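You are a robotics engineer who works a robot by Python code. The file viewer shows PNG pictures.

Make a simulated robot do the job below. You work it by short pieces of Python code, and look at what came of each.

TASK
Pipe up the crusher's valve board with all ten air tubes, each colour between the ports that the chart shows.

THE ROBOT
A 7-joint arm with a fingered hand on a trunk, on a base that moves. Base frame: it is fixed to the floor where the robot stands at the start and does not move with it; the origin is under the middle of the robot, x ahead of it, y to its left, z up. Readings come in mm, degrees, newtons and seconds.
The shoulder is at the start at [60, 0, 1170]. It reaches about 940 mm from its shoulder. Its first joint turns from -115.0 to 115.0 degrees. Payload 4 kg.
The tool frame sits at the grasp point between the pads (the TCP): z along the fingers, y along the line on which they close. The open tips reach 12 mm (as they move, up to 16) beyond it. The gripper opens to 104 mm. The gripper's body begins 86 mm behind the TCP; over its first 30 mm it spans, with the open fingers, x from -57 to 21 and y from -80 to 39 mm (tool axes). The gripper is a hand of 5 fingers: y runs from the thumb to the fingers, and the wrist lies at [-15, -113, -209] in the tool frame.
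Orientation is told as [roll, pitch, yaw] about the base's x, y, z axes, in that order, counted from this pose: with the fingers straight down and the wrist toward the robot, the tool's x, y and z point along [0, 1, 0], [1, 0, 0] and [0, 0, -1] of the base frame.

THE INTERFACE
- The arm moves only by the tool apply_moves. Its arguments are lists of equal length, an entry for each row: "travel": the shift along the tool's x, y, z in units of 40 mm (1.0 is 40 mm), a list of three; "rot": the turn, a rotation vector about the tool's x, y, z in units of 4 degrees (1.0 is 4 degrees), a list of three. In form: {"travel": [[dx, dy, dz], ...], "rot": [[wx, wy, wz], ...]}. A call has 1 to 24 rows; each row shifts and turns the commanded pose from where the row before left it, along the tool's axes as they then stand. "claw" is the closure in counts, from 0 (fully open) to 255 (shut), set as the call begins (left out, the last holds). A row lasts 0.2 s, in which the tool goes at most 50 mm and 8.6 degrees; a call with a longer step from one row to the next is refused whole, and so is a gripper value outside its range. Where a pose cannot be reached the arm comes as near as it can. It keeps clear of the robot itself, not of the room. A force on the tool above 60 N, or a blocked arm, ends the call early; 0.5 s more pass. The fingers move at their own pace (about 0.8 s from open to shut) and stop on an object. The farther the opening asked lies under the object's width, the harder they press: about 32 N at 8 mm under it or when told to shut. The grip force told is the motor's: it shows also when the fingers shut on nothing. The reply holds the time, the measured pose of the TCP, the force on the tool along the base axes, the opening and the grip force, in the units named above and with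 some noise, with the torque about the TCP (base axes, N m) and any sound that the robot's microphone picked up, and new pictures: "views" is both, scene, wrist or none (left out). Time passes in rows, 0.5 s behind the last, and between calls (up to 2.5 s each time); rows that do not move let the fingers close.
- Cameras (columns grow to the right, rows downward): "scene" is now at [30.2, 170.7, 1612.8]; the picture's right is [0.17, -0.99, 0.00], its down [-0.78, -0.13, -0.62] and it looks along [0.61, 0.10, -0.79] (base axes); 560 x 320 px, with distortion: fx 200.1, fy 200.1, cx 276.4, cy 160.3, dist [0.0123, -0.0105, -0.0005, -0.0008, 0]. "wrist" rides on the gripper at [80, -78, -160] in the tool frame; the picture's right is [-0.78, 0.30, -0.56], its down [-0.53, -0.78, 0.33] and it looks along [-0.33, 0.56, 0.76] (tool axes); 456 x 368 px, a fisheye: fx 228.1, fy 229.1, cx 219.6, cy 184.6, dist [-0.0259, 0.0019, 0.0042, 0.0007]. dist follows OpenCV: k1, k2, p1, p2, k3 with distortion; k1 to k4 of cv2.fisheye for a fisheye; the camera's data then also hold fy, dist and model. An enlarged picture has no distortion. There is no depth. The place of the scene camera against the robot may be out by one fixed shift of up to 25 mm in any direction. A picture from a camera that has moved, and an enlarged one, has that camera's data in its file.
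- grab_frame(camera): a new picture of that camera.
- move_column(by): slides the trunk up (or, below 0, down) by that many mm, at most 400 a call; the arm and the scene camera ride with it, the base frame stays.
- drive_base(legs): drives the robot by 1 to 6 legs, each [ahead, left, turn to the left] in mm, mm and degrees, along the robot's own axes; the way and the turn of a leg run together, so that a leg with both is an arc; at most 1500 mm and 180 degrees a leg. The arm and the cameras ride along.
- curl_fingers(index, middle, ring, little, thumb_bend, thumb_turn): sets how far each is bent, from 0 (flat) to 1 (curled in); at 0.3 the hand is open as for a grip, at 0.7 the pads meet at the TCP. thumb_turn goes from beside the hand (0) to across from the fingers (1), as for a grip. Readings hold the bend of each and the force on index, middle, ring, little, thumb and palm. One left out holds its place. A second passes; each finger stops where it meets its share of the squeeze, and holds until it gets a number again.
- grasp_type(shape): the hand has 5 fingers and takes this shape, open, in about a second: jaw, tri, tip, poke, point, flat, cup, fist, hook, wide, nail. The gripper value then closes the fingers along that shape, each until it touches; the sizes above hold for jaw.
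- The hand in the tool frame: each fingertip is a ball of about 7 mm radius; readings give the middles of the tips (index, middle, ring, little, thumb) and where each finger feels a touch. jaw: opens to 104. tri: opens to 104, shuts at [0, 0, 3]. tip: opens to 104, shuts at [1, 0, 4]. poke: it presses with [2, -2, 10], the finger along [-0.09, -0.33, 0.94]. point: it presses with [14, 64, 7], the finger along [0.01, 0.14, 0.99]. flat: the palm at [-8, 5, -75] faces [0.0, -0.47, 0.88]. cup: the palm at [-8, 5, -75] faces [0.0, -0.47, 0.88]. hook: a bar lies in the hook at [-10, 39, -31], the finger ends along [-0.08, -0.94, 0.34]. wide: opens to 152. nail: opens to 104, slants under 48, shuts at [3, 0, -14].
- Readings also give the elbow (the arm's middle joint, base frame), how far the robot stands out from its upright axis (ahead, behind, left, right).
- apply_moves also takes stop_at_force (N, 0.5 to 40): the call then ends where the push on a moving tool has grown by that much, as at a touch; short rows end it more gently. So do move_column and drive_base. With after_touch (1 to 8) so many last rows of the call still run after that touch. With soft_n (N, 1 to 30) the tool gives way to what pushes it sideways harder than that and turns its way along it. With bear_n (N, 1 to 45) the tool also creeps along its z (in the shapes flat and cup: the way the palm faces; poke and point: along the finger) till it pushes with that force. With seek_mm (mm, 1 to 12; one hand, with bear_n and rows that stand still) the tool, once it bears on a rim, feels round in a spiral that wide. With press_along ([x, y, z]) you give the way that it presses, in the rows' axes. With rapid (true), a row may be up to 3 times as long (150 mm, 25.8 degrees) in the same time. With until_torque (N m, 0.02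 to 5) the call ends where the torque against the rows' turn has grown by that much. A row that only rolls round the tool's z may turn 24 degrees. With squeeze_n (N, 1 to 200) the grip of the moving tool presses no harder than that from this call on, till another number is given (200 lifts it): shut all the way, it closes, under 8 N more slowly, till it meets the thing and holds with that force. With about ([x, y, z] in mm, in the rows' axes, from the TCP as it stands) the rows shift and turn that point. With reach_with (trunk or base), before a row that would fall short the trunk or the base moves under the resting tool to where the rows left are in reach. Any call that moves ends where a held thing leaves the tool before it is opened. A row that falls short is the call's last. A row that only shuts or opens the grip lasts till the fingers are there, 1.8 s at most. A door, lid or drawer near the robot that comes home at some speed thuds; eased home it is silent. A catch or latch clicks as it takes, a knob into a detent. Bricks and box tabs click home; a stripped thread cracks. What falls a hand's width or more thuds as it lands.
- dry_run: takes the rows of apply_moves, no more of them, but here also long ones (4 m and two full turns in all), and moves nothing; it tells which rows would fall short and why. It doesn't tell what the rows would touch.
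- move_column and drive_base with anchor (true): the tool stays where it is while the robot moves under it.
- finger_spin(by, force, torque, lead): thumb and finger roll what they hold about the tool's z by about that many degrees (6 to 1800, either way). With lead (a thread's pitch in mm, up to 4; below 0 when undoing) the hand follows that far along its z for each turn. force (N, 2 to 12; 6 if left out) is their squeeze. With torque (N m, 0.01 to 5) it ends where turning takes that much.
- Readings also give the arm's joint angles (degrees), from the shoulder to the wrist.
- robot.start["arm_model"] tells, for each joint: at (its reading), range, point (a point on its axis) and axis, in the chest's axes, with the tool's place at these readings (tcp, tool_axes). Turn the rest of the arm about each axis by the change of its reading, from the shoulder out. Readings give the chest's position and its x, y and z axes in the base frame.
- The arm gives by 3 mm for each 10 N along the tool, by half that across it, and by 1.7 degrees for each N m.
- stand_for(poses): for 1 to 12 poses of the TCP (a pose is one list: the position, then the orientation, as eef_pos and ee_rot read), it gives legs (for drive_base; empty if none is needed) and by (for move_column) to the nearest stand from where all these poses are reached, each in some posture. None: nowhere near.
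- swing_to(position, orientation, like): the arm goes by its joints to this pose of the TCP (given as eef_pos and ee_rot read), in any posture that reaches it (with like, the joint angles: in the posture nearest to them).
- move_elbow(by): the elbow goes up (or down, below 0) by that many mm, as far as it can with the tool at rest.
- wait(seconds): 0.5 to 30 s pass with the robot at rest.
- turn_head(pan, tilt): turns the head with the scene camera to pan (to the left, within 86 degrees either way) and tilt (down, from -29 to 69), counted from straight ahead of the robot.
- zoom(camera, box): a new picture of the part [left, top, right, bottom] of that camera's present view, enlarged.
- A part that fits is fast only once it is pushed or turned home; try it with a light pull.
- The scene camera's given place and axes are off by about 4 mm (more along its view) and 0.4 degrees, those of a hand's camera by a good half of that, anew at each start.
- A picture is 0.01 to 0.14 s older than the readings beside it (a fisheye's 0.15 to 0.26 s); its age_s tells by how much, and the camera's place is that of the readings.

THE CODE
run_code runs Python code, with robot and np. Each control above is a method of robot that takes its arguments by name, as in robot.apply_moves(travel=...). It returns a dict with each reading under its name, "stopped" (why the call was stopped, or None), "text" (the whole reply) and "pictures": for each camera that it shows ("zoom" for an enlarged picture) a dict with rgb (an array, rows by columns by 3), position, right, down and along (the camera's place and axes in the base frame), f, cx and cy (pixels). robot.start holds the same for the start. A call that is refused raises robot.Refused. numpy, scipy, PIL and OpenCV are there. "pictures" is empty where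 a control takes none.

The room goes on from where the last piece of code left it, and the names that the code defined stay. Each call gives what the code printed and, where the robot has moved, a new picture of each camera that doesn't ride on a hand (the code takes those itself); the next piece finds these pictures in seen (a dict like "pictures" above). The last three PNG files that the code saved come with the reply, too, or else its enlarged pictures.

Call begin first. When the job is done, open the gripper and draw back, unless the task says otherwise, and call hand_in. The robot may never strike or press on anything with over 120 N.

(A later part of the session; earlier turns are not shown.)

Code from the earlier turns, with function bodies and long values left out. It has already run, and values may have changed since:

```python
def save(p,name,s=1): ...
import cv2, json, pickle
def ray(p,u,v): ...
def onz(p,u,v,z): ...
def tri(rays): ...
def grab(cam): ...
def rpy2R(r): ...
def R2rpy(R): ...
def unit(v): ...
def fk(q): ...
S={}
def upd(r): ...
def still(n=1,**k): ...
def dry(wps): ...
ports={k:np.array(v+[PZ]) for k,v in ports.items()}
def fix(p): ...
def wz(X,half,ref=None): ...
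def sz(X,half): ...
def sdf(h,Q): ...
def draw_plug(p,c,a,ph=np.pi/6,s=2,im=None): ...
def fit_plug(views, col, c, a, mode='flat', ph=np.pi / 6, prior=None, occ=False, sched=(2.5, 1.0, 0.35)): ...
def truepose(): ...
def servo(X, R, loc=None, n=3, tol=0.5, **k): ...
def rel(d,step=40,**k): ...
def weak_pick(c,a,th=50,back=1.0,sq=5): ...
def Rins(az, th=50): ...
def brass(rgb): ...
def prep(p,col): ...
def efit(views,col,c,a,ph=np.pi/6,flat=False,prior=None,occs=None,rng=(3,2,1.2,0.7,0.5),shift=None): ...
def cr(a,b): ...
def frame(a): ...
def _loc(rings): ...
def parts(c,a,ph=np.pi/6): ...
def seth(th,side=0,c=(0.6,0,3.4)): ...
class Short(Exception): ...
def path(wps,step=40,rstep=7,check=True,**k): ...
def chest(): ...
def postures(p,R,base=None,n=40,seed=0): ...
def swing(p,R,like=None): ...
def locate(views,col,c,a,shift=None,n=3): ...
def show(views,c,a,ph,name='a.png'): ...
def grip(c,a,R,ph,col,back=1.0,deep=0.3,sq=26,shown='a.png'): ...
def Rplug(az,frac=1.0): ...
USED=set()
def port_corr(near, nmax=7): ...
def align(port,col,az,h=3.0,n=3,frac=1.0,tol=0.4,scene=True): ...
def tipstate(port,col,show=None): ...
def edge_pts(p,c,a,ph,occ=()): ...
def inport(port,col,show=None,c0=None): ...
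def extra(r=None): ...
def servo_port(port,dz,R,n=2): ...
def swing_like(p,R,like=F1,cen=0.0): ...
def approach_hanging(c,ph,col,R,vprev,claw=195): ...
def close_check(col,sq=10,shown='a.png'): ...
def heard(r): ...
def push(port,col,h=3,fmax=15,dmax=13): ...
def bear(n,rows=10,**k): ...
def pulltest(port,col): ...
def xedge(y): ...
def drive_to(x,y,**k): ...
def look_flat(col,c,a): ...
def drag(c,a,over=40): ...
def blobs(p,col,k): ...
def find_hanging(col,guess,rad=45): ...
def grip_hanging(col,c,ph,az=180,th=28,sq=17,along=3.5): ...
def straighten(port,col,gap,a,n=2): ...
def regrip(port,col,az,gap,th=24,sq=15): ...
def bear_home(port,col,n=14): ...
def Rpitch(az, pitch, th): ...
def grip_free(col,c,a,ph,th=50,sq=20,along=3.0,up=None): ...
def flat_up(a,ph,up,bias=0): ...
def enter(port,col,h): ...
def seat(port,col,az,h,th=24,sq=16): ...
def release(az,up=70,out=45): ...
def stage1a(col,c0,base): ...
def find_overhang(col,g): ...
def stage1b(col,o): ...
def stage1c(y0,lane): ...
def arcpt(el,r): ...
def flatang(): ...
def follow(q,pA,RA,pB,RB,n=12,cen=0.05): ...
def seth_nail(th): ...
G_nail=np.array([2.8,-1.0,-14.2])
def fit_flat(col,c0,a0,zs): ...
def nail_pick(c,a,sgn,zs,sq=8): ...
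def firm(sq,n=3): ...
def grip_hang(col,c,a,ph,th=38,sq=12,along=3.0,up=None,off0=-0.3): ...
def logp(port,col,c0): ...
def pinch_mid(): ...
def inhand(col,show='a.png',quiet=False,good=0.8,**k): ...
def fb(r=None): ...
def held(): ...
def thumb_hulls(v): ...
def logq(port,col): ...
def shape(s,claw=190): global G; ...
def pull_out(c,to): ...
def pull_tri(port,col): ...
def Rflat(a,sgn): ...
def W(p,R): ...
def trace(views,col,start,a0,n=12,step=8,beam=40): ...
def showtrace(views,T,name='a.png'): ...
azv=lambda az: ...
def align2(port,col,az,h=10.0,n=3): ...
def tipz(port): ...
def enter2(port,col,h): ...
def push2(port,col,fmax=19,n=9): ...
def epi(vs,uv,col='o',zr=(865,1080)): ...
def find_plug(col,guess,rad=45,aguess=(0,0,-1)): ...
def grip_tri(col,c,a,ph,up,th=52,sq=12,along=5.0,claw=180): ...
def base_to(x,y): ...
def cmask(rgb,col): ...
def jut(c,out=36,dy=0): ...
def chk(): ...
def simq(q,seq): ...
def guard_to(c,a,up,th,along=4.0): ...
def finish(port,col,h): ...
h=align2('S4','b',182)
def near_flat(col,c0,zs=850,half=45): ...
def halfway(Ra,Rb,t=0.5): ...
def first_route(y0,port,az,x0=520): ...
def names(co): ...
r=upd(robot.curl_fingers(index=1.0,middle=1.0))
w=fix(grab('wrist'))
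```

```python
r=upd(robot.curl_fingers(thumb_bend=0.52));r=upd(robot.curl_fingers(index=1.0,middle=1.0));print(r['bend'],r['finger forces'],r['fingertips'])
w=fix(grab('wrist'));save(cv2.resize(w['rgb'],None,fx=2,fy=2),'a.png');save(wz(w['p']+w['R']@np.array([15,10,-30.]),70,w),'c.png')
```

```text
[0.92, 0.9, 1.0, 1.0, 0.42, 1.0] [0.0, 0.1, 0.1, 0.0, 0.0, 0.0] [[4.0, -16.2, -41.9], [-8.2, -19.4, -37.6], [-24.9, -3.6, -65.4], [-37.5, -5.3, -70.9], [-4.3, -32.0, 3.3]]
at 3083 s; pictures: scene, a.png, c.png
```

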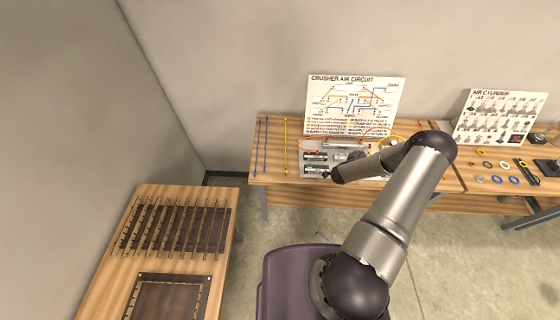

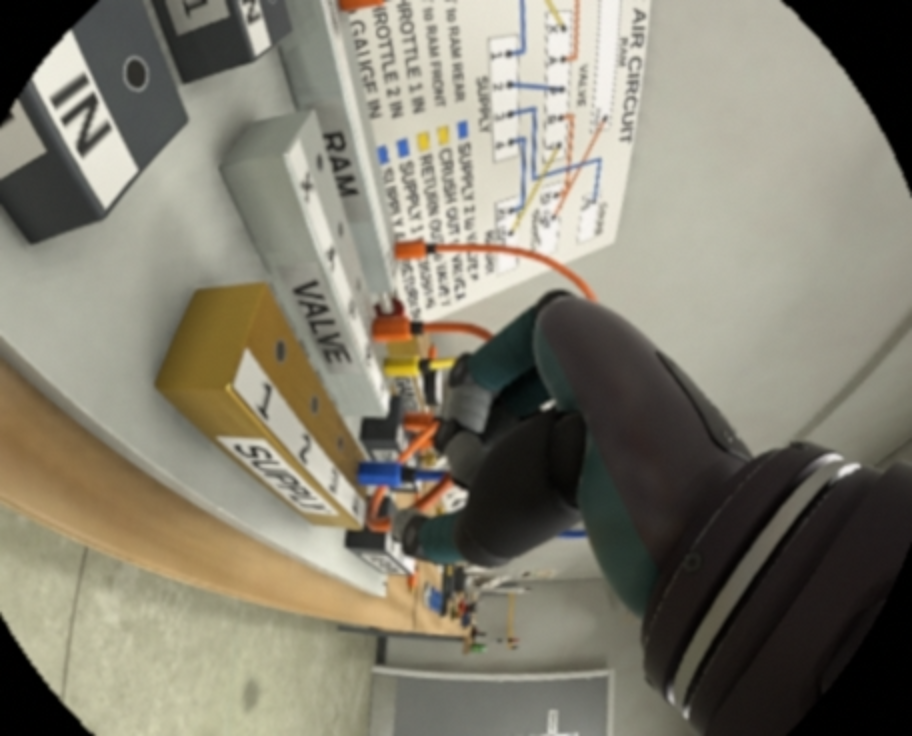

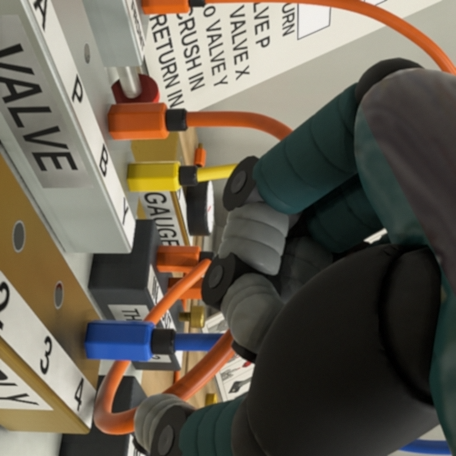

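```python
rel([0,45,35],step=10);print(S['r']['contact_force']);rel([-60,30,90],step=25)
shape('nail',190)
path([([430,330,1120],rpy2R([10,0,30]))],step=30);still(2);print(S['r']['joint angles'])
w=fix(grab('wrist'));save(cv2.resize(w['rgb'],None,fx=2,fy=2),'a.png');save(sz(np.array([620,230,930.]),40),'b.png')
```

```text
[0.4, 0.3, 0.1]
[67.6, 38.2, 25.5, 104.1, -147.2, -45.5, 82.0]
at 3093 s; pictures: scene, a.png, b.png
```

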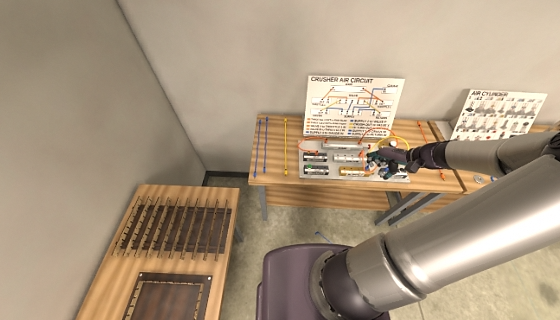

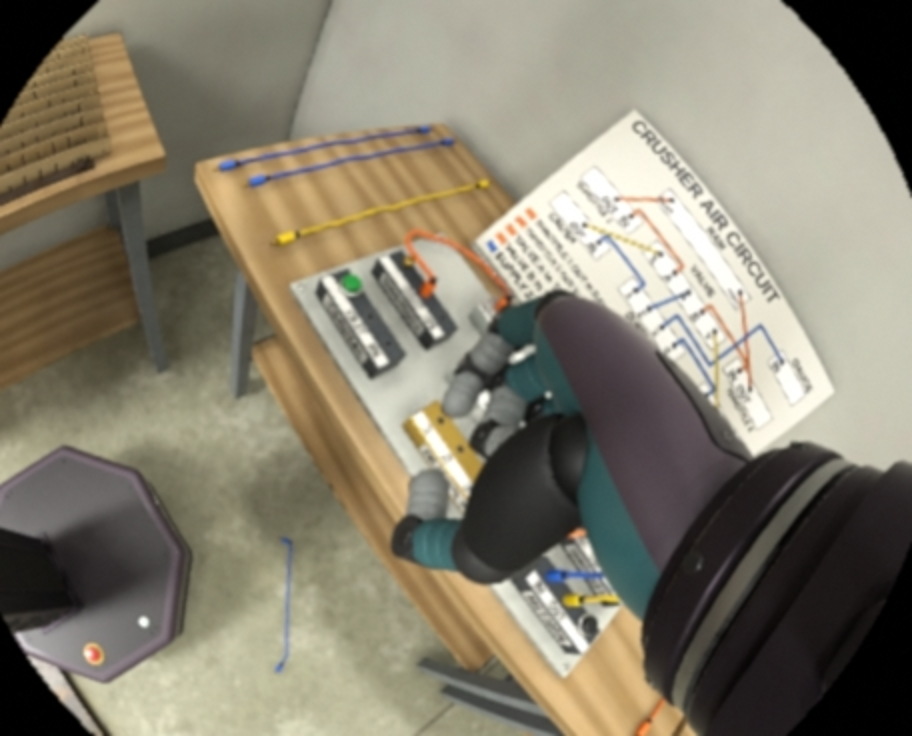

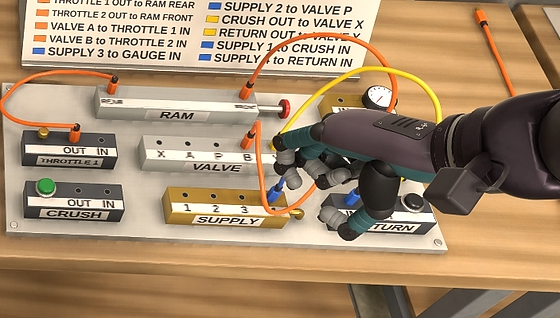

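```python
PA=onz(w,143,270,6);PB=onz(w,140,333.5,6);print(PA,PB)
vA=wz(PA,8,w);vB=wz(PB,8,w);save(np.hstack([vA['rgb'],vB['rgb']]),'a.png')
```

```text
[506.52 341.37   6.  ] [265.58  67.33   6.  ]
at 3093 s; pictures: a.png
```

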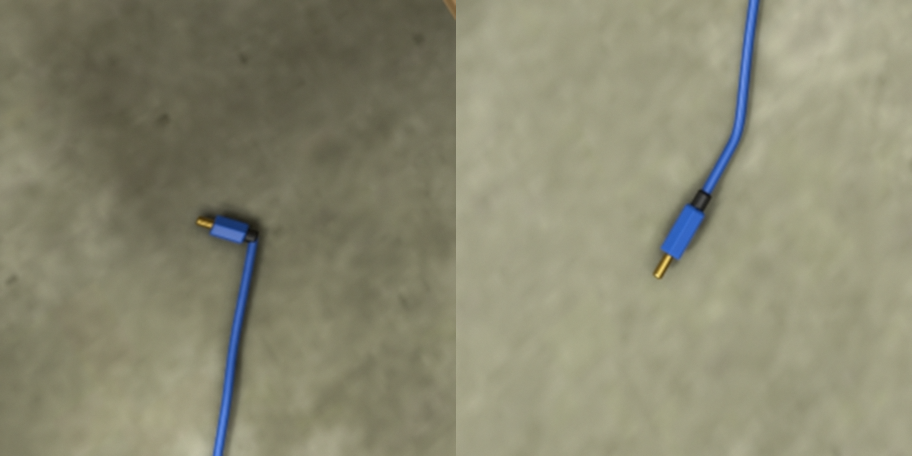

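```python
aA=unit(onz(vA,197,221,6)-onz(vA,255,235,6));cA=onz(vA,230,229,6);aB=unit(onz(vB,657-456,277,6)-onz(vB,703-456,197,6));cB=onz(vB,682-456,232,6);print(cA,aA,cB,aB)
s=sz(np.array([540,800,200.]),30);v=wz(onz(w,126,172,200),25,w);save(np.hstack([v['rgb'],cv2.resize(s['rgb'],(798,456))]),'a.png')
for base in ([10,545,480],[-10,400,480]):
    for o in postures(cA+[0,0,14],Rflat(aA,1),base=base):print(base,o[0].round(),round(o[1]),o[2].round())
```

```text
[505.04 339.46   6.  ] [-0.62  0.78 -0.  ] [260.79  65.62   6.  ] [-0.93 -0.37  0.  ]
[10, 545, 480] [ 21.  80. -23.  84. -83. -55.  31.] 60 [391. 417. 538.]
[10, 545, 480] [  59.   81.   27.   84.   32.   20. -123.] 49 [249. 247. 531.]
[10, 545, 480] [ 68.  87.  39.  84.  -9.  18. -92.] 44 [203. 220. 497.]
[10, 545, 480] [ 73.  92.  47.  84. -36.  21. -72.] 39 [173. 209. 466.]
[10, 545, 480] [ 80. 101.  59.  84. 116. -30. 125.] 32 [132. 205. 413.]
[10, 545, 480] [  30.   78.  -12.   84.   88.   46. -149.] 23 [367. 374. 554.]
[-10, 400, 480] [ 41.  79.  23.  95. -81. -13.   5.] 57 [311. 175. 549.]
[-10, 400, 480] [ 51.  85.  36.  95. -54.  -1. -33.] 57 [267. 126. 512.]
[-10, 400, 480] [ 52.  85.  37.  95. -12.  -1. -75.] 57 [264. 123. 509.]
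[-10, 400, 480] [ 10.  76. -12.  95. -68. -42.  23.] 57 [384. 339. 567.]
[-10, 400, 480] [ 52.  85.  36.  95. 134.   1. 139.] 30 [266. 125. 512.]
[-10, 400, 480] [  -9.   84.  -35.   95.  124.   61. -145.] 27 [393. 454. 516.]
at 3093 s; pictures: a.png
```

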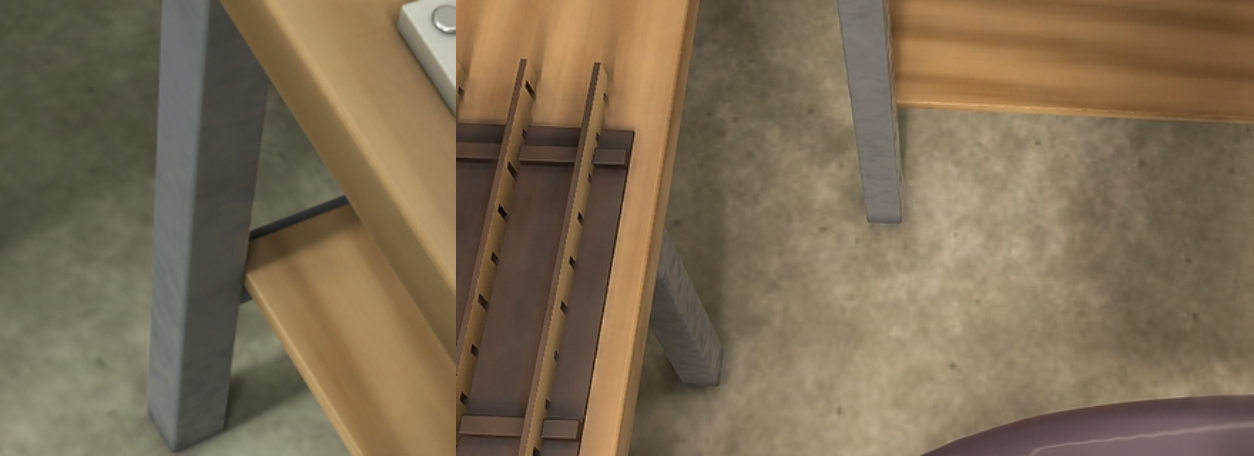

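```python
k=s['rgb'].shape[0]/456
Xs,e=tri([ray(v,246,278),ray(s,(899-456)*k,103*k)]);print(Xs,e, onz(s,(1250-456)*k,118*k,Xs[2]))
```

```text
[651.26 759.27 256.91] [0.07904540104289991, 0.07904540104287974] [637.22 398.44 256.91]
at 3093 s; pictures: none, as the robot has not moved
```

```python
Rf=Rflat(aA,1)
r=swing_like([380,320,1050],Rf,[45,55,0,115,-100,-45,30]);print(S['r']['joint angles'],S['r']['elbow'])
path([([380,320,980],Rf)],step=35);print(S['r']['joint angles'],S['r']['elbow'])
assert S['r']['elbow'][0]<390
for by in (-400,-400): r=upd(robot.move_column(by=by))
print(r['stopped'],S['p'],chest()[0])
path([(cA+[-8,8,85],Rf)],step=25);still(2);print(S['r']['joint angles'],S['r']['elbow'])
c,a,q_=fit_flat('b',near_flat('b',cA,0),aA,0)
path([(c+[0,0,45],Rflat(a,1))],step=15);still(2)
c,a,q_=fit_flat('b',c,a,0);save(fix(grab('wrist')),'a.png')
```

```text
[44.6, 41.2, -10.5, 112.3, -115.9, -50.5, 36.0] [230.4, 386.4, 1568.1]
[46.6, 52.2, -7.7, 109.6, -108.7, -46.1, 26.3] [257.1, 347.9, 1518.3]
None [379.4 321.4 180.1] [  8.3 548.3 508.7]
[37.5, 70.0, -2.5, 89.6, -102.2, -39.4, 33.2] [327.2, 347.1, 627.4]
flat plug [504.82 340.17   6.  ] [-0.58  0.81 -0.  ] [0.9065461754798889]
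flat plug [503.83 341.16   6.  ] [-0.58  0.81  0.  ] [0.9309830069541931]
at 3111 s; pictures: scene, c.png, a.png
```

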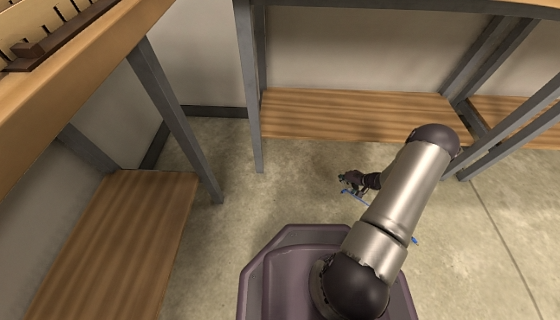

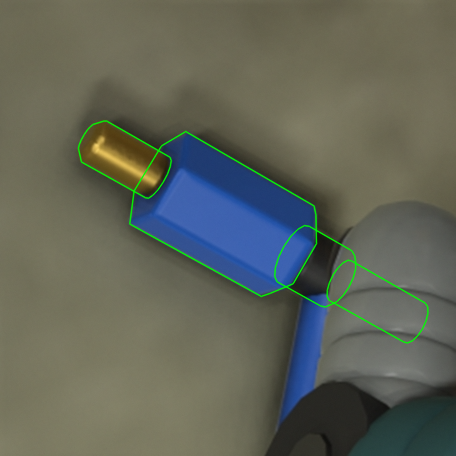

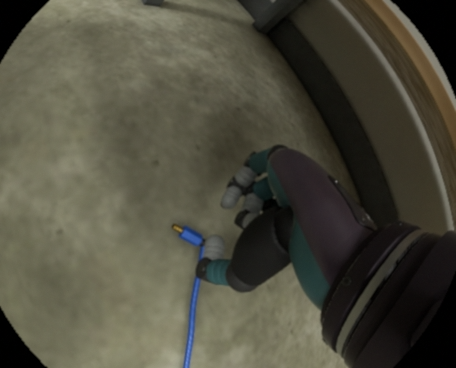

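```python
def sim_route(q,seq):
    for (pa,Ra,ba),(pb,Rb,bb) in zip(seq[:-1],seq[1:]):
        q,mx=follow(q,np.array(pa,float)-ba,Ra,np.array(pb,float)-bb,Rb);print(np.round(pb),q.round(),round(mx,1),(np.array(bb)+fk(q)[2][3]).round())
    return q
Y=lambda y,r=0:rpy2R([r,0,y])
_=sim_route(np.array(S['r']['joint angles']),[(S['p'],S['R'],(8,548,508)),((380,330,280),Y(45),(8,548,508)),((380,330,1180),Y(45),(8,548,1408)),((440,600,1278),Y(75),(8,548,1408)),((560,600,1278),Y(75),(128,548,1408)),((790,700,1262),Y(90),(128,548,1408)),((600,700,980),Y(90),(128,548,1408)),((530,700,880),Y(90),(128,548,1408))])
```

```text
[380 330 280] [  24.   42.  -35.  112. -110.  -66.   32.] 0.0 [284. 451. 766.]
[ 380  330 1180] [  20.   44.  -39.  112. -107.  -69.   31.] 0.0 [ 298.  462. 1658.]
[ 440  600 1278] [ -28.   26.  -45.  116. -116.  -65.   52.] 0.0 [ 203.  619. 1723.]
[ 560  600 1278] [ -34.   29.  -53.  116. -113.  -69.   50.] 0.0 [ 328.  641. 1714.]
[ 790  700 1262] [ -22.   63.  -42.   55. -105.  -85.   70.] 0.0 [ 477.  662. 1567.]
[600 700 980] [-27.  75. -27.  93. -84. -59.  24.] 0.0 [ 491.  698. 1497.]
[530 700 880] [-21.  87. -15.  93. -74. -52.   7.] 0.0 [ 514.  673. 1427.]
at 3111 s; pictures: none, as the robot has not moved
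```

```python
ok=nail_pick(c+0.8*a,a,1,0);print(ok,S['p'])
if ok and S['r']['gripper_width']>6:
    path([([450,330,120],Y(40)),([380,330,280],Y(45))],step=22);chk()
    for by in (400,400,100): r=upd(robot.move_column(by=by));chk()
    path([([440,600,1278],Y(75))],step=30);chk()
    r=drive_to(128,548);chk()
    path([([790,700,1262],Y(90))],step=30);chk();still(3)
    path([([775,700,1215],S['R']),([730,700,1130],S['R']),([620,700,980],S['R']),([550,700,880],S['R'])],step=18);chk()
    save(wz(S['p']+S['R']@G_nail,30),'b.png');save(sz(np.array([680,700,860.]),45),'a.png')
```

```text
[-1.2  -0.43  5.84] [-0.34, 0.12, -0.11]
  w 23.5 gf 0.1 tips [2.8, 18.7, -14.5]  [3.0, -19.9, -14.4] ff 2.7 0.0 1.0 F [-0.23, 0.15, 1.25]
[-0.03 -0.85  0.75]
  w 9.6 gf 4.9 tips [4.2, 10.5, -13.0]  [3.3, -12.9, -15.7] ff 6.3 0.1 3.8 F [1.48, 0.91, 3.26]
  w 7.8 gf 4.9 tips [3.8, 10.2, -12.8]  [2.6, -12.8, -14.6] ff 4.0 0.1 4.2 F [-0.2, -0.7, 0.0]
  w 6.6 gf 7.9 tips [2.4, 9.9, -13.9]  [2.6, -12.8, -14.6] ff 6.8 0.0 6.2 F [0.03, 0.04, 0.15]
True [505.  337.4   8.1]
  w 6.6 gf 8.4 tips [2.4, 9.9, -13.9]  [2.6, -12.8, -14.6] ff 6.8 0.0 6.8 F [0.5, 0.3, -0.5]
  w 6.3 gf 8.3 tips [3.2, 8.3, -12.9]  [2.6, -12.8, -14.6] ff 7.3 0.0 6.8 F [0.6, 0.1, -0.9]
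  w 6.3 gf 7.7 tips [3.2, 8.3, -12.9]  [2.6, -12.8, -14.6] ff 7.4 0.1 6.9 F [-0.2, 0.1, -1.1]
  w 6.5 gf 8.1 tips [3.2, 8.3, -12.9]  [1.5, -13.3, -15.4] ff 8.2 0.0 8.1 F [0.9, -0.2, -0.4]
  w 6.7 gf 7.4 tips [3.0, 8.8, -14.3]  [1.5, -13.3, -15.4] ff 7.6 0.0 7.5 F [0.1, -0.1, -1.4]
  w 6.8 gf 8.0 tips [3.0, 8.8, -14.3]  [1.5, -13.3, -15.4] ff 7.8 0.1 7.3 F [0.9, 0.1, -1.0]
  w 6.8 gf 7.4 tips [3.0, 8.8, -14.3]  [1.5, -13.3, -15.4] ff 7.7 0.0 7.6 F [-0.3, -0.1, 0.3]
  w 6.9 gf 8.2 tips [3.0, 8.8, -14.3]  [2.3, -12.6, -15.4] ff 7.4 0.0 7.8 F [-0.5, 0.1, -0.5]
at 3153 s; pictures: scene, b.png, a.png
```

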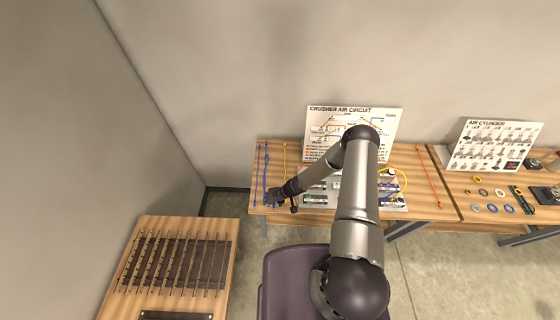

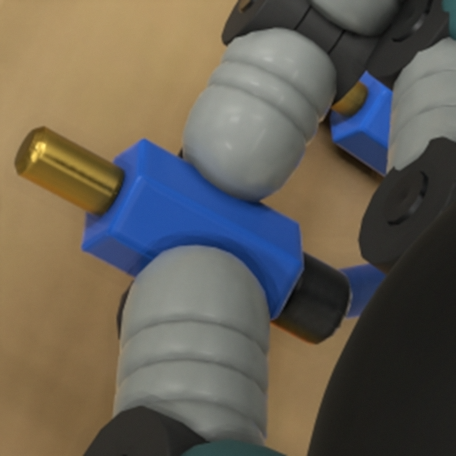

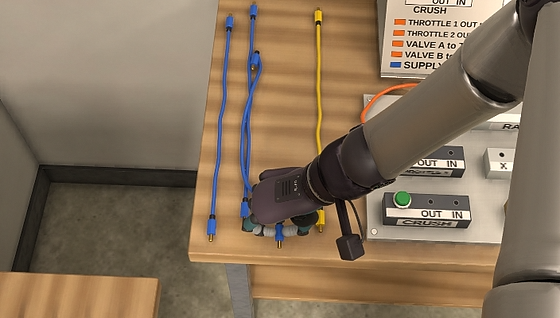

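```python
r=base_to(20,548);chk()
path([([520,675,885],S['R']),([458,680,862],S['R']),([460,680,828],S['R'])],step=12);chk()
still(4,claw=185);rel([-5,0,50],step=10);rel([15,0,55],step=20)
r=upd(robot.move_column(by=-100,anchor=True));shape('tri',180)
path([([490,673,945],Y(90,5))],step=20);still(3)
save(sz(np.array([640,700,860.]),45),'a.png')
c,a,ph=find_plug('b',[470,680,825],28,(-1,0,-0.8));print(xedge(c[1])-c[0],S['r']['joint angles'])
```

```text
w 6.9 gf 7.8 tips [3.0, 8.8, -14.3]  [2.3, -12.6, -15.4] ff 7.6 0.0 7.8 F [0.1, 0.1, 0.1]
  w 6.9 gf 8.6 tips [3.0, 8.8, -14.3]  [2.3, -12.6, -15.4] ff 7.6 0.0 7.8 F [0.5, 1.0, 0.3]
Traceback (most recent call last):
  File "code322", line 7, in <module>
    c,a,ph=find_plug('b',[470,680,825],28,(-1,0,-0.8));print(xedge(c[1])-c[0],S['r']['joint angles'])
           ~~~~~~~~~^^^^^^^^^^^^^^^^^^^^^^^^^^^^^^^^^^
  File "code226", line 15, in find_plug
    save(np.hstack([v['rgb'],cv2.resize(s_['rgb'],(803,456))]),'a.png');raise Exception('not found %s'%(best,))
                                                                        ^^^^^^^^^^^^^^^^^^^^^^^^^^^^^^^^^^^^^^^
Exception: not found None
at 3171 s; pictures: scene, a.png
```

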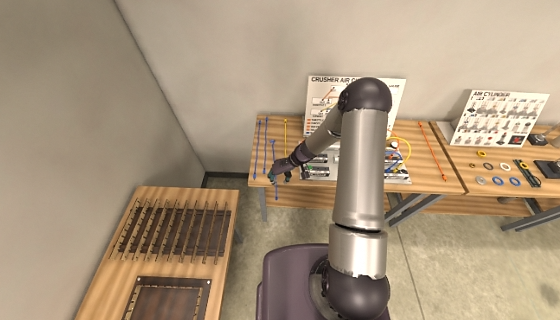

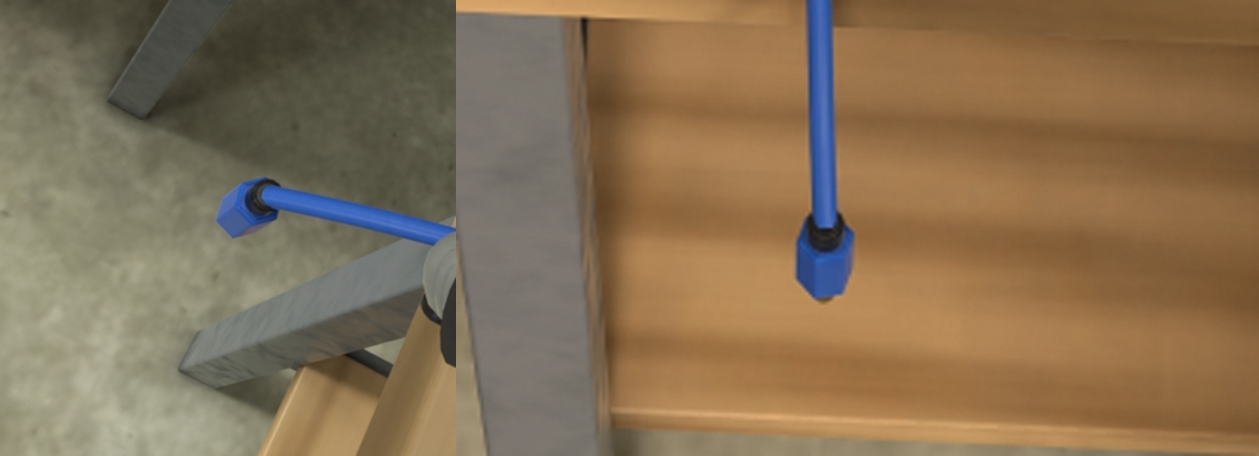

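```python
path([([420,650,940],Y(90,-15)),([410,655,880],Rins(180,42))],step=20);still(3);print(S['r']['joint angles'])
try:
    c,a,ph=find_plug('b',[475,682,815],25,(0,0,-1));print(xedge(c[1])-c[0])
except Exception as ex: print(ex)
```

```text
[12.1, 79.9, 6.4, 124.7, -44.1, -64.2, -83.0]
plug c [473.47 687.3  800.09] a [-0.01 -0.   -1.  ] q [0.94 0.87] shift [-0.   -0.   -0.28 -0.62]
52.138004008832525
at 3175 s; pictures: scene, c.png
```

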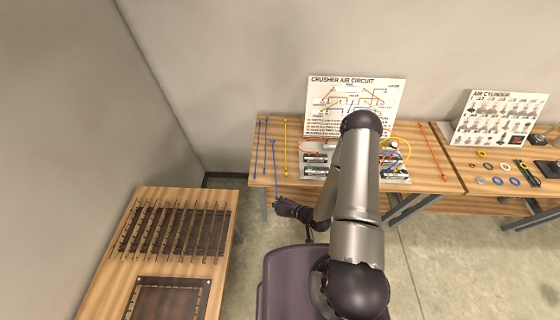

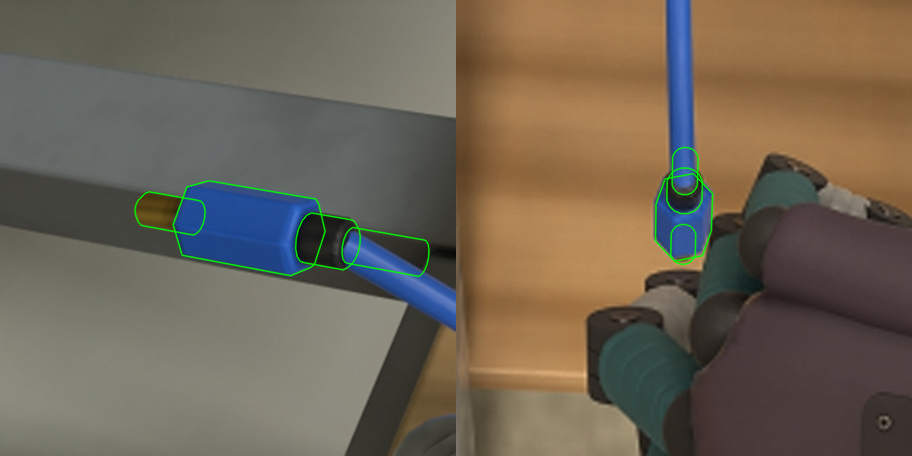

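```python
ok=grip_tri('b',c,a,ph,up=[-1,0,0],th=40,along=3.3,deep=0.2);print(ok,S['r']['joint angles'])
```

```text
rpy [-39.66   0.14  90.  ]
  open: along 3.8 off 0.1 y -0.1 q 0.96 moved [-1.03 -0.02  0.33] F [0.33, -0.07, 0.3]
  w 5.8 gf 12.1 tips [9.3, 9.2, 4.4] [-9.3, 8.8, 2.9] [0.3, -11.1, 2.7] ff 6.0 4.2 10.4 F [0.08, -0.01, -0.03]
inhand c [0.8  0.46 7.01] theta 31.6 side -4.9 along 3.6 off 1.4 world a [ 0.15 -0.09 -0.99] q 0.73
True [7.5, 87.3, 10.4, 107.1, -41.5, -54.0, -76.6]
at 3183 s; pictures: scene, b.png, c.png
```

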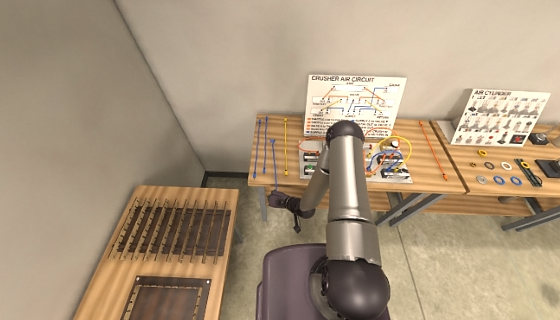

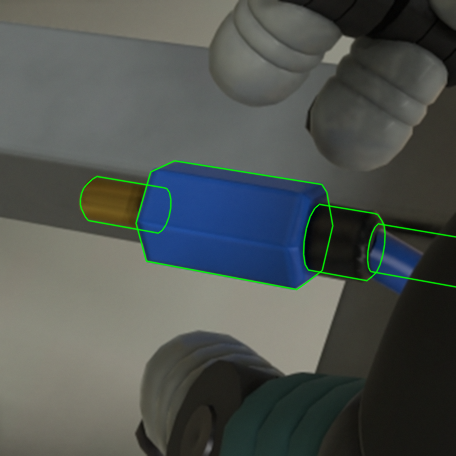

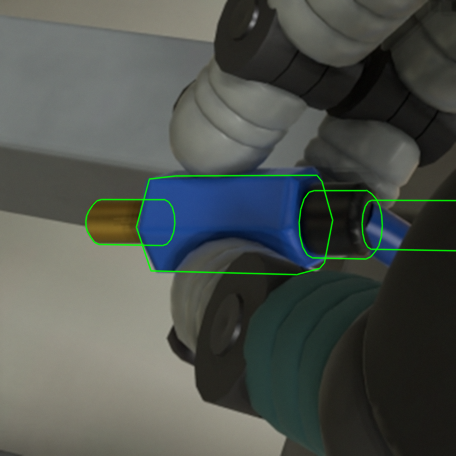

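```python
Rh=Y(-15,5)
wA=[W([470,687,890],Y(90,-15)),W([550,685,1040],Y(85,10)),W([600,675,1275],Y(50,10)),W([560,640,1275],Rh)]
wB=[W([490,600,1268],Rh),W([440,520,1200],Rh),W([428,400,1100],Rh),W([428,345,1020],Rh)]
print(dry(wA+wB+[W([572,310,985],Rins(82,33)),W([587,273,910],Rins(84,33))])[:200])
path(wA,step=20,rstep=5);chk();print(S['r']['joint angles'],S['r']['elbow'])
inhand('b','c.png',good=0.6)
```

```text
every row is in reach
fingertips at the last pose, as now bent (base frame): [[598.0, 279.0, 902.0], [595.0, 265.0, 913.0], [585.0, 290.0, 978.0], [584.0, 283.0, 990.0], [577.0, 274.0, 908.0]]
  w 4.9 gf 12.3 tips [10.6, 9.1, 4.0] [-9.1, 8.8, 3.6] [0.3, -10.0, 2.2] ff 5.5 6.0 10.1 F [-0.4, -0.1, -0.7]
[-75.7, 33.7, -82.6, 106.9, -134.7, -35.7, 172.6] [127.9, 735.9, 1591.8]
inhand c [1.46 1.09 5.76] theta 28.6 side -6.9 along 2.8 off 0.6 world a [ 0.02  0.56 -0.83] q 0.81
at 3193 s; pictures: scene, c.png
```

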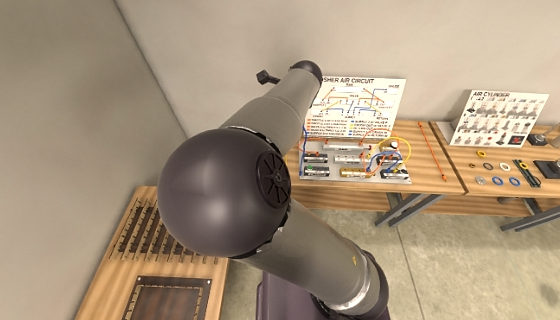

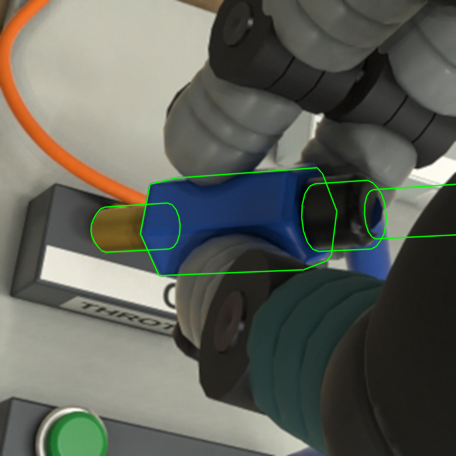

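```python
Ru=Rplug(84,0.7)
wC=[W([500,330,1012],halfway(Rh,Ru)),W([572,312,980],Ru),W([587,298,940],Ru)]
path(wB,step=25,rstep=5);chk();print(S['r']['joint angles'])
path(wC,step=14,rstep=4);chk();still(1);print(S['r']['joint angles'])
inhand('b','c.png',good=0.6);save(sz(np.array([560,260,930.]),35),'b.png');save(fix(grab('wrist')),'a.png')
```

```text
w 4.6 gf 12.1 tips [10.6, 9.1, 4.0] [-9.1, 8.8, 3.6] [0.5, -9.1, 1.8] ff 5.7 7.6 9.6 F [0.3, -0.1, -0.9]
[-2.3, 56.6, -50.6, 126.1, -56.0, -57.0, 59.7]
  w 4.6 gf 12.5 tips [10.6, 9.1, 4.0] [-9.1, 8.8, 3.6] [0.5, -9.1, 1.8] ff 5.8 7.1 9.1 F [0.1, -0.6, -0.2]
[-22.0, 85.7, -54.7, 99.9, -18.9, -32.6, 45.9]
inhand c [1.14 2.03 5.93] theta 23.2 side -8.8 along 2.9 off 0.8 world a [-0.08 -0.09 -0.99] q 0.75
at 3207 s; pictures: scene, c.png, b.png, a.png
```

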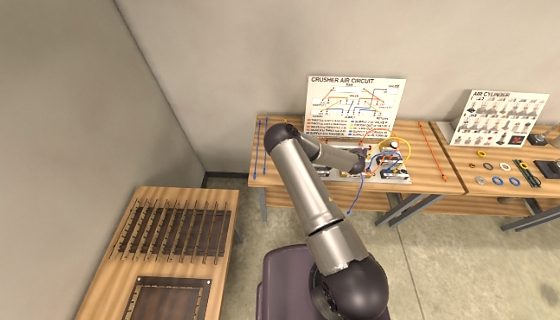

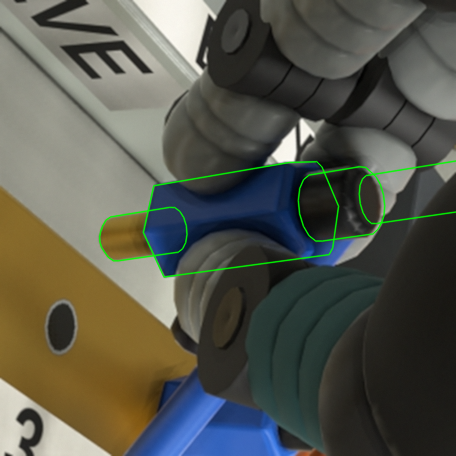

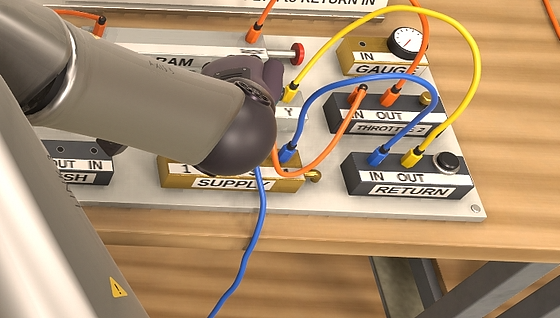

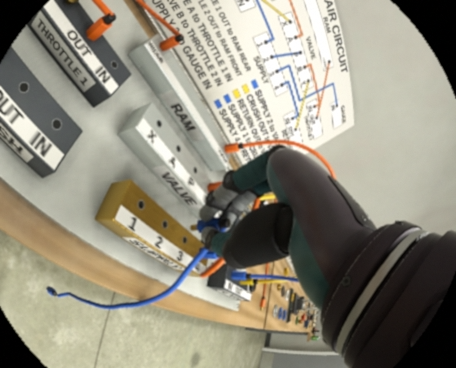

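```python
h=align2('S3','b',88,n=3);print(h,S['r']['mean force']);fb()
if held() and abs(S['r']['mean force'][2])<2.0:
    ok=finish('S3','b',h);print(ok)
```

```text
tip-port [ 2.57 25.86 24.38] tilt 6.6 th 23.2 side -8.7 along 2.8 q 0.79 7 F [-0.07, -0.03, 0.11]
tip-port [ 0.75 -0.84 11.85] tilt 3.0 th 20.4 side -7.3 along 2.4 q 0.58 7 F [-0.81, 0.34, -0.03]
tip-port [ 0.33 -0.45  9.47] tilt 0.6 th 19.9 side -7.2 along 2.5 q 0.60 7 F [-0.2, 0.42, 0.4]
final tip-port [0.11 0.68 2.06] 7
2.0625385223497688 [-0.68, 0.48, 0.63]
  w 4.6 gf 12.2 tips [10.6, 9.1, 4.0] [-9.1, 8.8, 3.6] [0.5, -9.1, 1.8] ff 5.7 7.3 8.4 F [-0.68, 0.48, 0.63]
  depth 0.4 [0.29 0.04 0.44]
  depth 1.0 [-0.15 -0.4   1.77]
  depth 2.3 [-0.14 -0.36  2.24]
  depth 3.9 [0.13 0.36 4.45]
  gap 7.6 a [-0.03 -0.02 -1.  ] q 0.67 F [-0.55, 0.84, 5.08] G-axis [-1.56 -0.8   1.92] []
  w 4.6 gf 11.9 tips [10.6, 9.1, 4.0] [-9.1, 8.8, 3.6] [-0.2, -8.4, 2.0] ff 5.8 8.0 9.8 F [-0.55, 0.84, 5.08]
  push [0.58 0.02 5.17] []
  push [ 0.68 -0.08  9.07] []
  push [ 0.38 -0.28  9.87] []
  push [-0.72 -0.38 11.57] []
  push [-2.22 -0.18 10.67] ['heard: snap']
  gap 0.2 a [-0.04 -0.02 -1.  ] q 0.59 F [-1.59, 0.67, 11.37] G-axis [-1.64 -0.33  1.15] []
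  w 5.1 gf 11.7 tips [10.5, 7.9, 3.3] [-9.1, 8.8, 3.6] [-0.2, -8.4, 2.0] ff 6.4 8.8 12.0 F [-1.59, 0.67, 11.37]
  gap 0.3 a [-0.02  0.02 -1.  ] q 0.64 F [-1.21, 2.75, -5.49] G-axis [-1.5  -0.86  3.19] []
pull [-1.21, 2.75, -5.49] 0.29592658889350787
True
at 3237 s; pictures: scene, a.png, b.png, c.png
```

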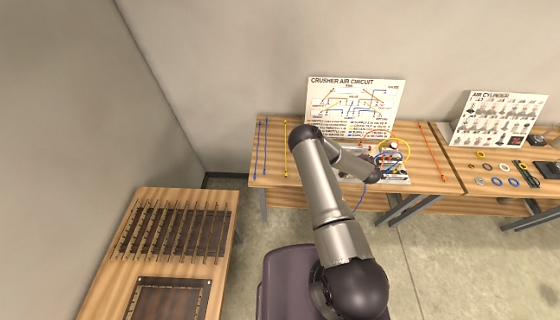

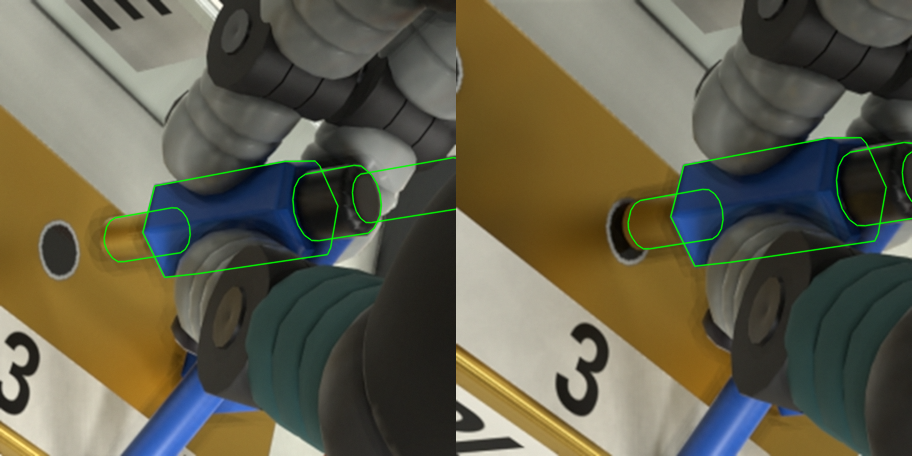

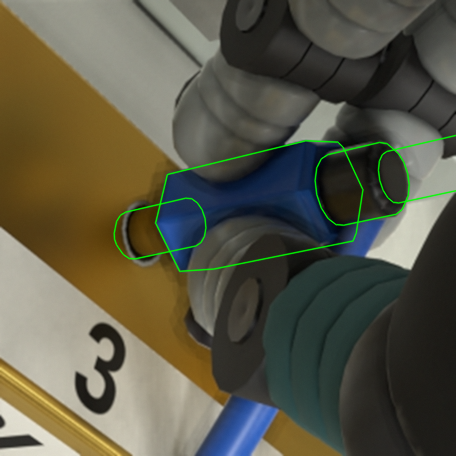

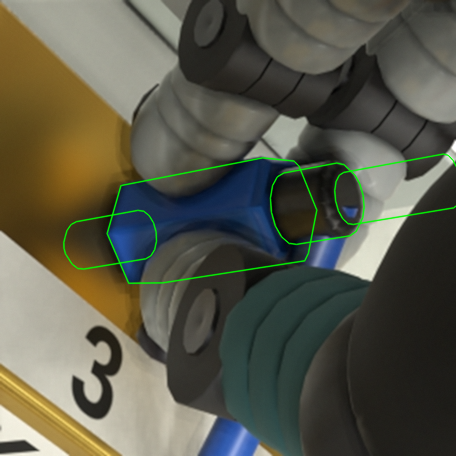

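```python
rel([0,0,-1.5]);still(4,claw=192);USED.add('S3');fb()
rel(azv(90)*18+[0,0,18],step=5);print(S['r']['contact_force'])
rel(azv(100)*30+[0,0,45],step=10);print(S['r']['contact_force'])
rel([-110,20,110],step=25);print(S['p'],S['r']['contact_force'])
r=drive_to(10,400)
r=swing_like([420,200,1100],Rins(180,40));print(S['p'],S['r']['joint angles'],r['stopped'])
path([([385,200,1000],Rins(180,45))],step=35)
save(sz(np.array([580,250,900.]),45),'c.png')
r=upd(robot.move_column(by=-190));still(2)
w=fix(grab('wrist'));save(w,'a.png');s=sz(np.array([470,260,760.]),45);save(s,'b.png')
```

```text
w 25.4 gf 0.1 tips [8.8, 20.1, 4.5] [-9.4, 20.5, 3.7] [0.1, -18.9, 3.2] ff 0.0 0.0 0.0 F [-0.34, 0.71, -0.93]
[-0.1, 0.3, 1.0]
[0.0, 0.2, 0.1]
[ 470.2  342.3 1081.1] [0.4, -0.1, -0.3]
[ 421.   200.1 1100.3] [51.9, 38.3, -2.8, 112.3, -119.6, -65.2, -23.1] None
at 3256 s; pictures: scene, c.png, a.png, b.png
```

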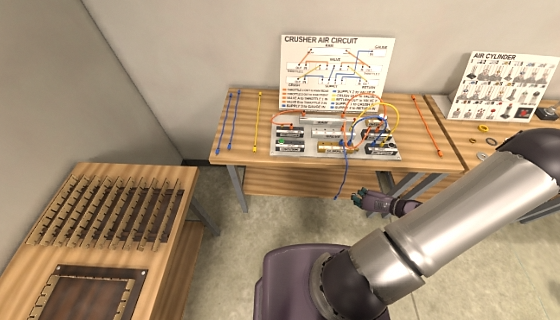

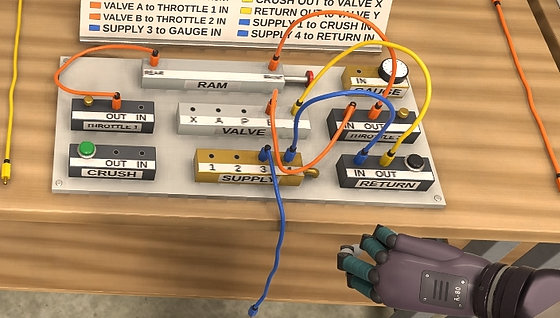

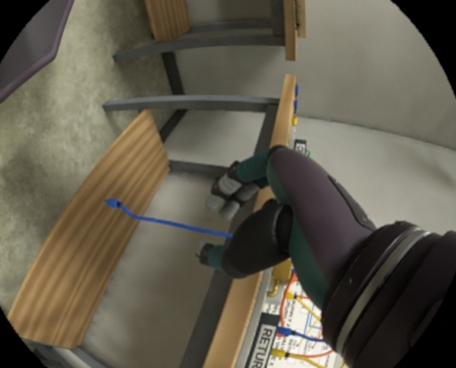

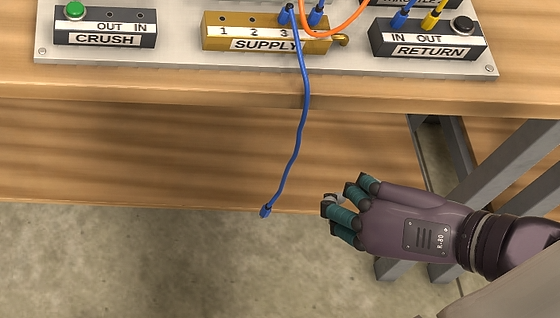

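```python
X,e=tri([ray(w,113,204),ray(s,264,211)]);print(X,e)
for az in (215,235,255):
  for base in ([185,-150,1250],[185,0,1250],[185,120,1250],[185,-300,1250]):
    Rg=Rins(az,30);po=postures(ports['G']+[0,0,18],Rg,base=base,n=16)
    print(az,base,[(o[0].round().astype(int).tolist(),round(o[1]),o[2].round().astype(int).tolist()) for o in po[:2]])
```

```text
[472.66 238.69 597.14] [0.8728579781245518, 0.8728579781244955]
215 [185, -150, 1250] [([29, 96, 72, 82, -52, 39, -106], 59, [549, -320, 1211]), ([31, 107, 84, 82, 110, -49, 82], 48, [530, -326, 1147])]
215 [185, 0, 1250] [([48, 98, 73, 84, -49, 51, -120], 52, [478, -258, 1202]), ([50, 108, 84, 84, 115, -60, 67], 47, [460, -256, 1142])]
215 [185, 120, 1250] [([60, 107, 85, 78, 120, -71, 54], 44, [414, -171, 1148]), ([58, 98, 74, 78, -46, 63, -132], 40, [429, -175, 1202])]
215 [185, -300, 1250] [([7, 95, 70, 70, -50, 33, -97], 60, [591, -342, 1219]), ([-49, 78, -40, 70, -74, -66, 14], 49, [468, -42, 1321])]
235 [185, -150, 1250] [([25, 108, 89, 70, 119, -68, 58], 45, [547, -292, 1142]), ([24, 98, 75, 70, -45, 60, -128], 44, [562, -290, 1198])]
235 [185, 0, 1250] [([42, 106, 86, 72, 122, -77, 47], 38, [495, -226, 1151]), ([40, 98, 75, 72, -44, 70, -138], 34, [509, -226, 1201])]
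235 [185, 120, 1250] [([51, 104, 84, 66, 125, -86, 35], 29, [460, -144, 1165]), ([49, 97, 73, 66, -43, 80, -149], 23, [472, -145, 1207])]
235 [185, -300, 1250] [([2, 98, 75, 55, -40, 55, -124], 48, [591, -313, 1200]), ([3, 108, 94, 55, 117, -63, 64], 47, [577, -318, 1142])]
255 [185, -150, 1250] [([16, 106, 90, 54, 124, -85, 38], 30, [569, -242, 1155]), ([14, 98, 74, 54, -40, 79, -147], 25, [581, -238, 1202])]
255 [185, 0, 1250] [([32, 103, 84, 59, 126, -91, 29], 24, [533, -184, 1170]), ([-17, 81, -39, 59, -113, -98, -24], 17, [576, 98, 1303])]
255 [185, 120, 1250] [([1, 80, -26, 54, 48, 96, 153], 19, [589, 109, 1312]), ([41, 101, 80, 54, 127, -99, 17], 16, [506, -106, 1184])]
255 [185, -300, 1250] [([-8, 106, 97, 34, 122, -83, 40], 32, [578, -252, 1155]), ([-9, 98, 72, 34, -32, 78, -145], 27, [587, -247, 1199])]
at 3256 s; pictures: none, as the robot has not moved
```

```python
r=upd(robot.move_column(by=-90))
path([([400,X[1]-15,X[2]+60],Rins(180,45))],step=25,claw=180);still(4)
c,a,ph=find_plug('b',X,25);print(c,a,xedge(c[1])-c[0],S['r']['joint angles'])
ok=grip_tri('b',c,a,ph,up=[-1,0,0],th=40,along=3.6,deep=0.2);print(ok)
```

```text
plug c [471.25 237.36 599.44] a [ 0.  0. -1.] q [0.99 0.8 ] shift [-0.    0.   -0.67  0.06]
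[471.25 237.36 599.44] [ 0.  0. -1.] 36.36323706787999 [58.5, 65.9, 2.5, 109.4, -107.8, -54.6, -52.7]
rpy [-40.12  -0.14  90.  ]
  open: along 3.6 off -1.3 y -0.2 q 0.99 moved [0.39 0.39 0.07] F [0.72, -1.0, -0.12]
  open: along 1.9 off -1.0 y 0.7 q 0.98 moved [-0.55 -0.08 -0.55] F [0.53, 0.23, 0.96]
  open: along 4.8 off -0.4 y 0.7 q 0.99 moved [ 0.03  0.09 -0.47] F [-0.34, -0.61, 0.17]
  w 7.6 gf 12.0 tips [8.2, 10.8, 3.5] [-8.7, 9.9, 3.6] [0.4, -10.9, 1.3] ff 6.8 4.5 10.6 F [0.12, -0.21, -0.17]
inhand c [2.54 1.57 6.72] theta 35.5 side -5.6 along 4.9 off 0.4 world a [ 0.09 -0.1  -0.99] q 0.81
True
at 3271 s; pictures: scene, b.png, c.png
```

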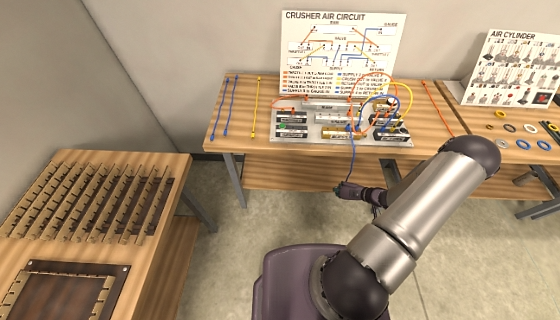

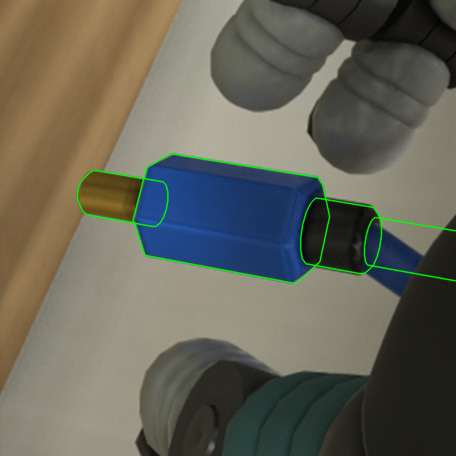

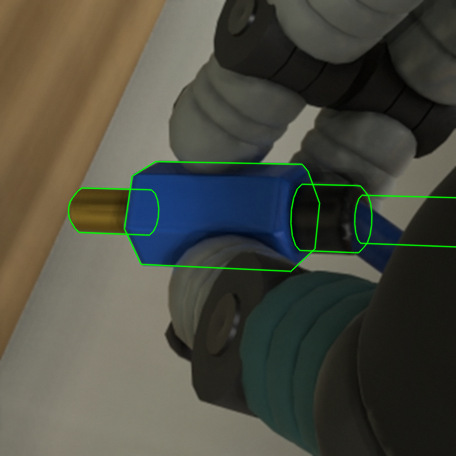

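```python
Ru=Rplug(180,0.5)
path([W([425,235,625],Ru)],step=12,rstep=3);chk()
r=upd(robot.move_column(by=250));chk()
path([W([380,230,980],Ru),W([440,220,1120],Ru),W([560,200,1170],Ru)],step=18);chk();print(S['r']['joint angles'])
r=base_to(30,100);chk();print(S['r']['joint angles'],S['r']['elbow'])
inhand('b','c.png',good=0.6);save(sz(np.array([620,200,1000.]),55),'b.png');save(fix(grab('wrist')),'a.png')
```

```text
w 7.6 gf 11.9 tips [8.2, 10.8, 3.5] [-8.7, 9.9, 3.6] [0.4, -10.9, 1.3] ff 6.7 4.5 10.6 F [0.3, -0.9, -0.4]
  w 8.1 gf 12.3 tips [8.2, 10.8, 3.5] [-8.7, 9.9, 3.6] [0.4, -10.9, 1.3] ff 6.3 4.4 10.2 F [0.3, 0.0, -0.6]
  w 8.1 gf 11.7 tips [8.2, 10.8, 3.5] [-8.7, 9.9, 3.6] [0.4, -10.9, 1.3] ff 6.5 4.2 10.2 F [-0.6, -0.6, -0.1]
[39.0, 37.7, -2.3, 87.5, -123.3, -72.8, 10.8]
  w 8.1 gf 12.3 tips [8.2, 10.8, 3.5] [-8.7, 9.9, 3.6] [-0.9, -8.5, 3.0] ff 6.6 4.0 10.1 F [0.6, 0.3, -0.1]
[14.4, 20.6, 12.2, 116.4, -103.1, -38.6, 12.8] [206.5, 73.7, 1599.9]
inhand c [2.6  1.91 6.93] theta 33.1 side -6.2 along 4.7 off -0.6 world a [ 0.04 -0.06 -1.  ] q 0.80
at 3289 s; pictures: scene, c.png, b.png, a.png
```

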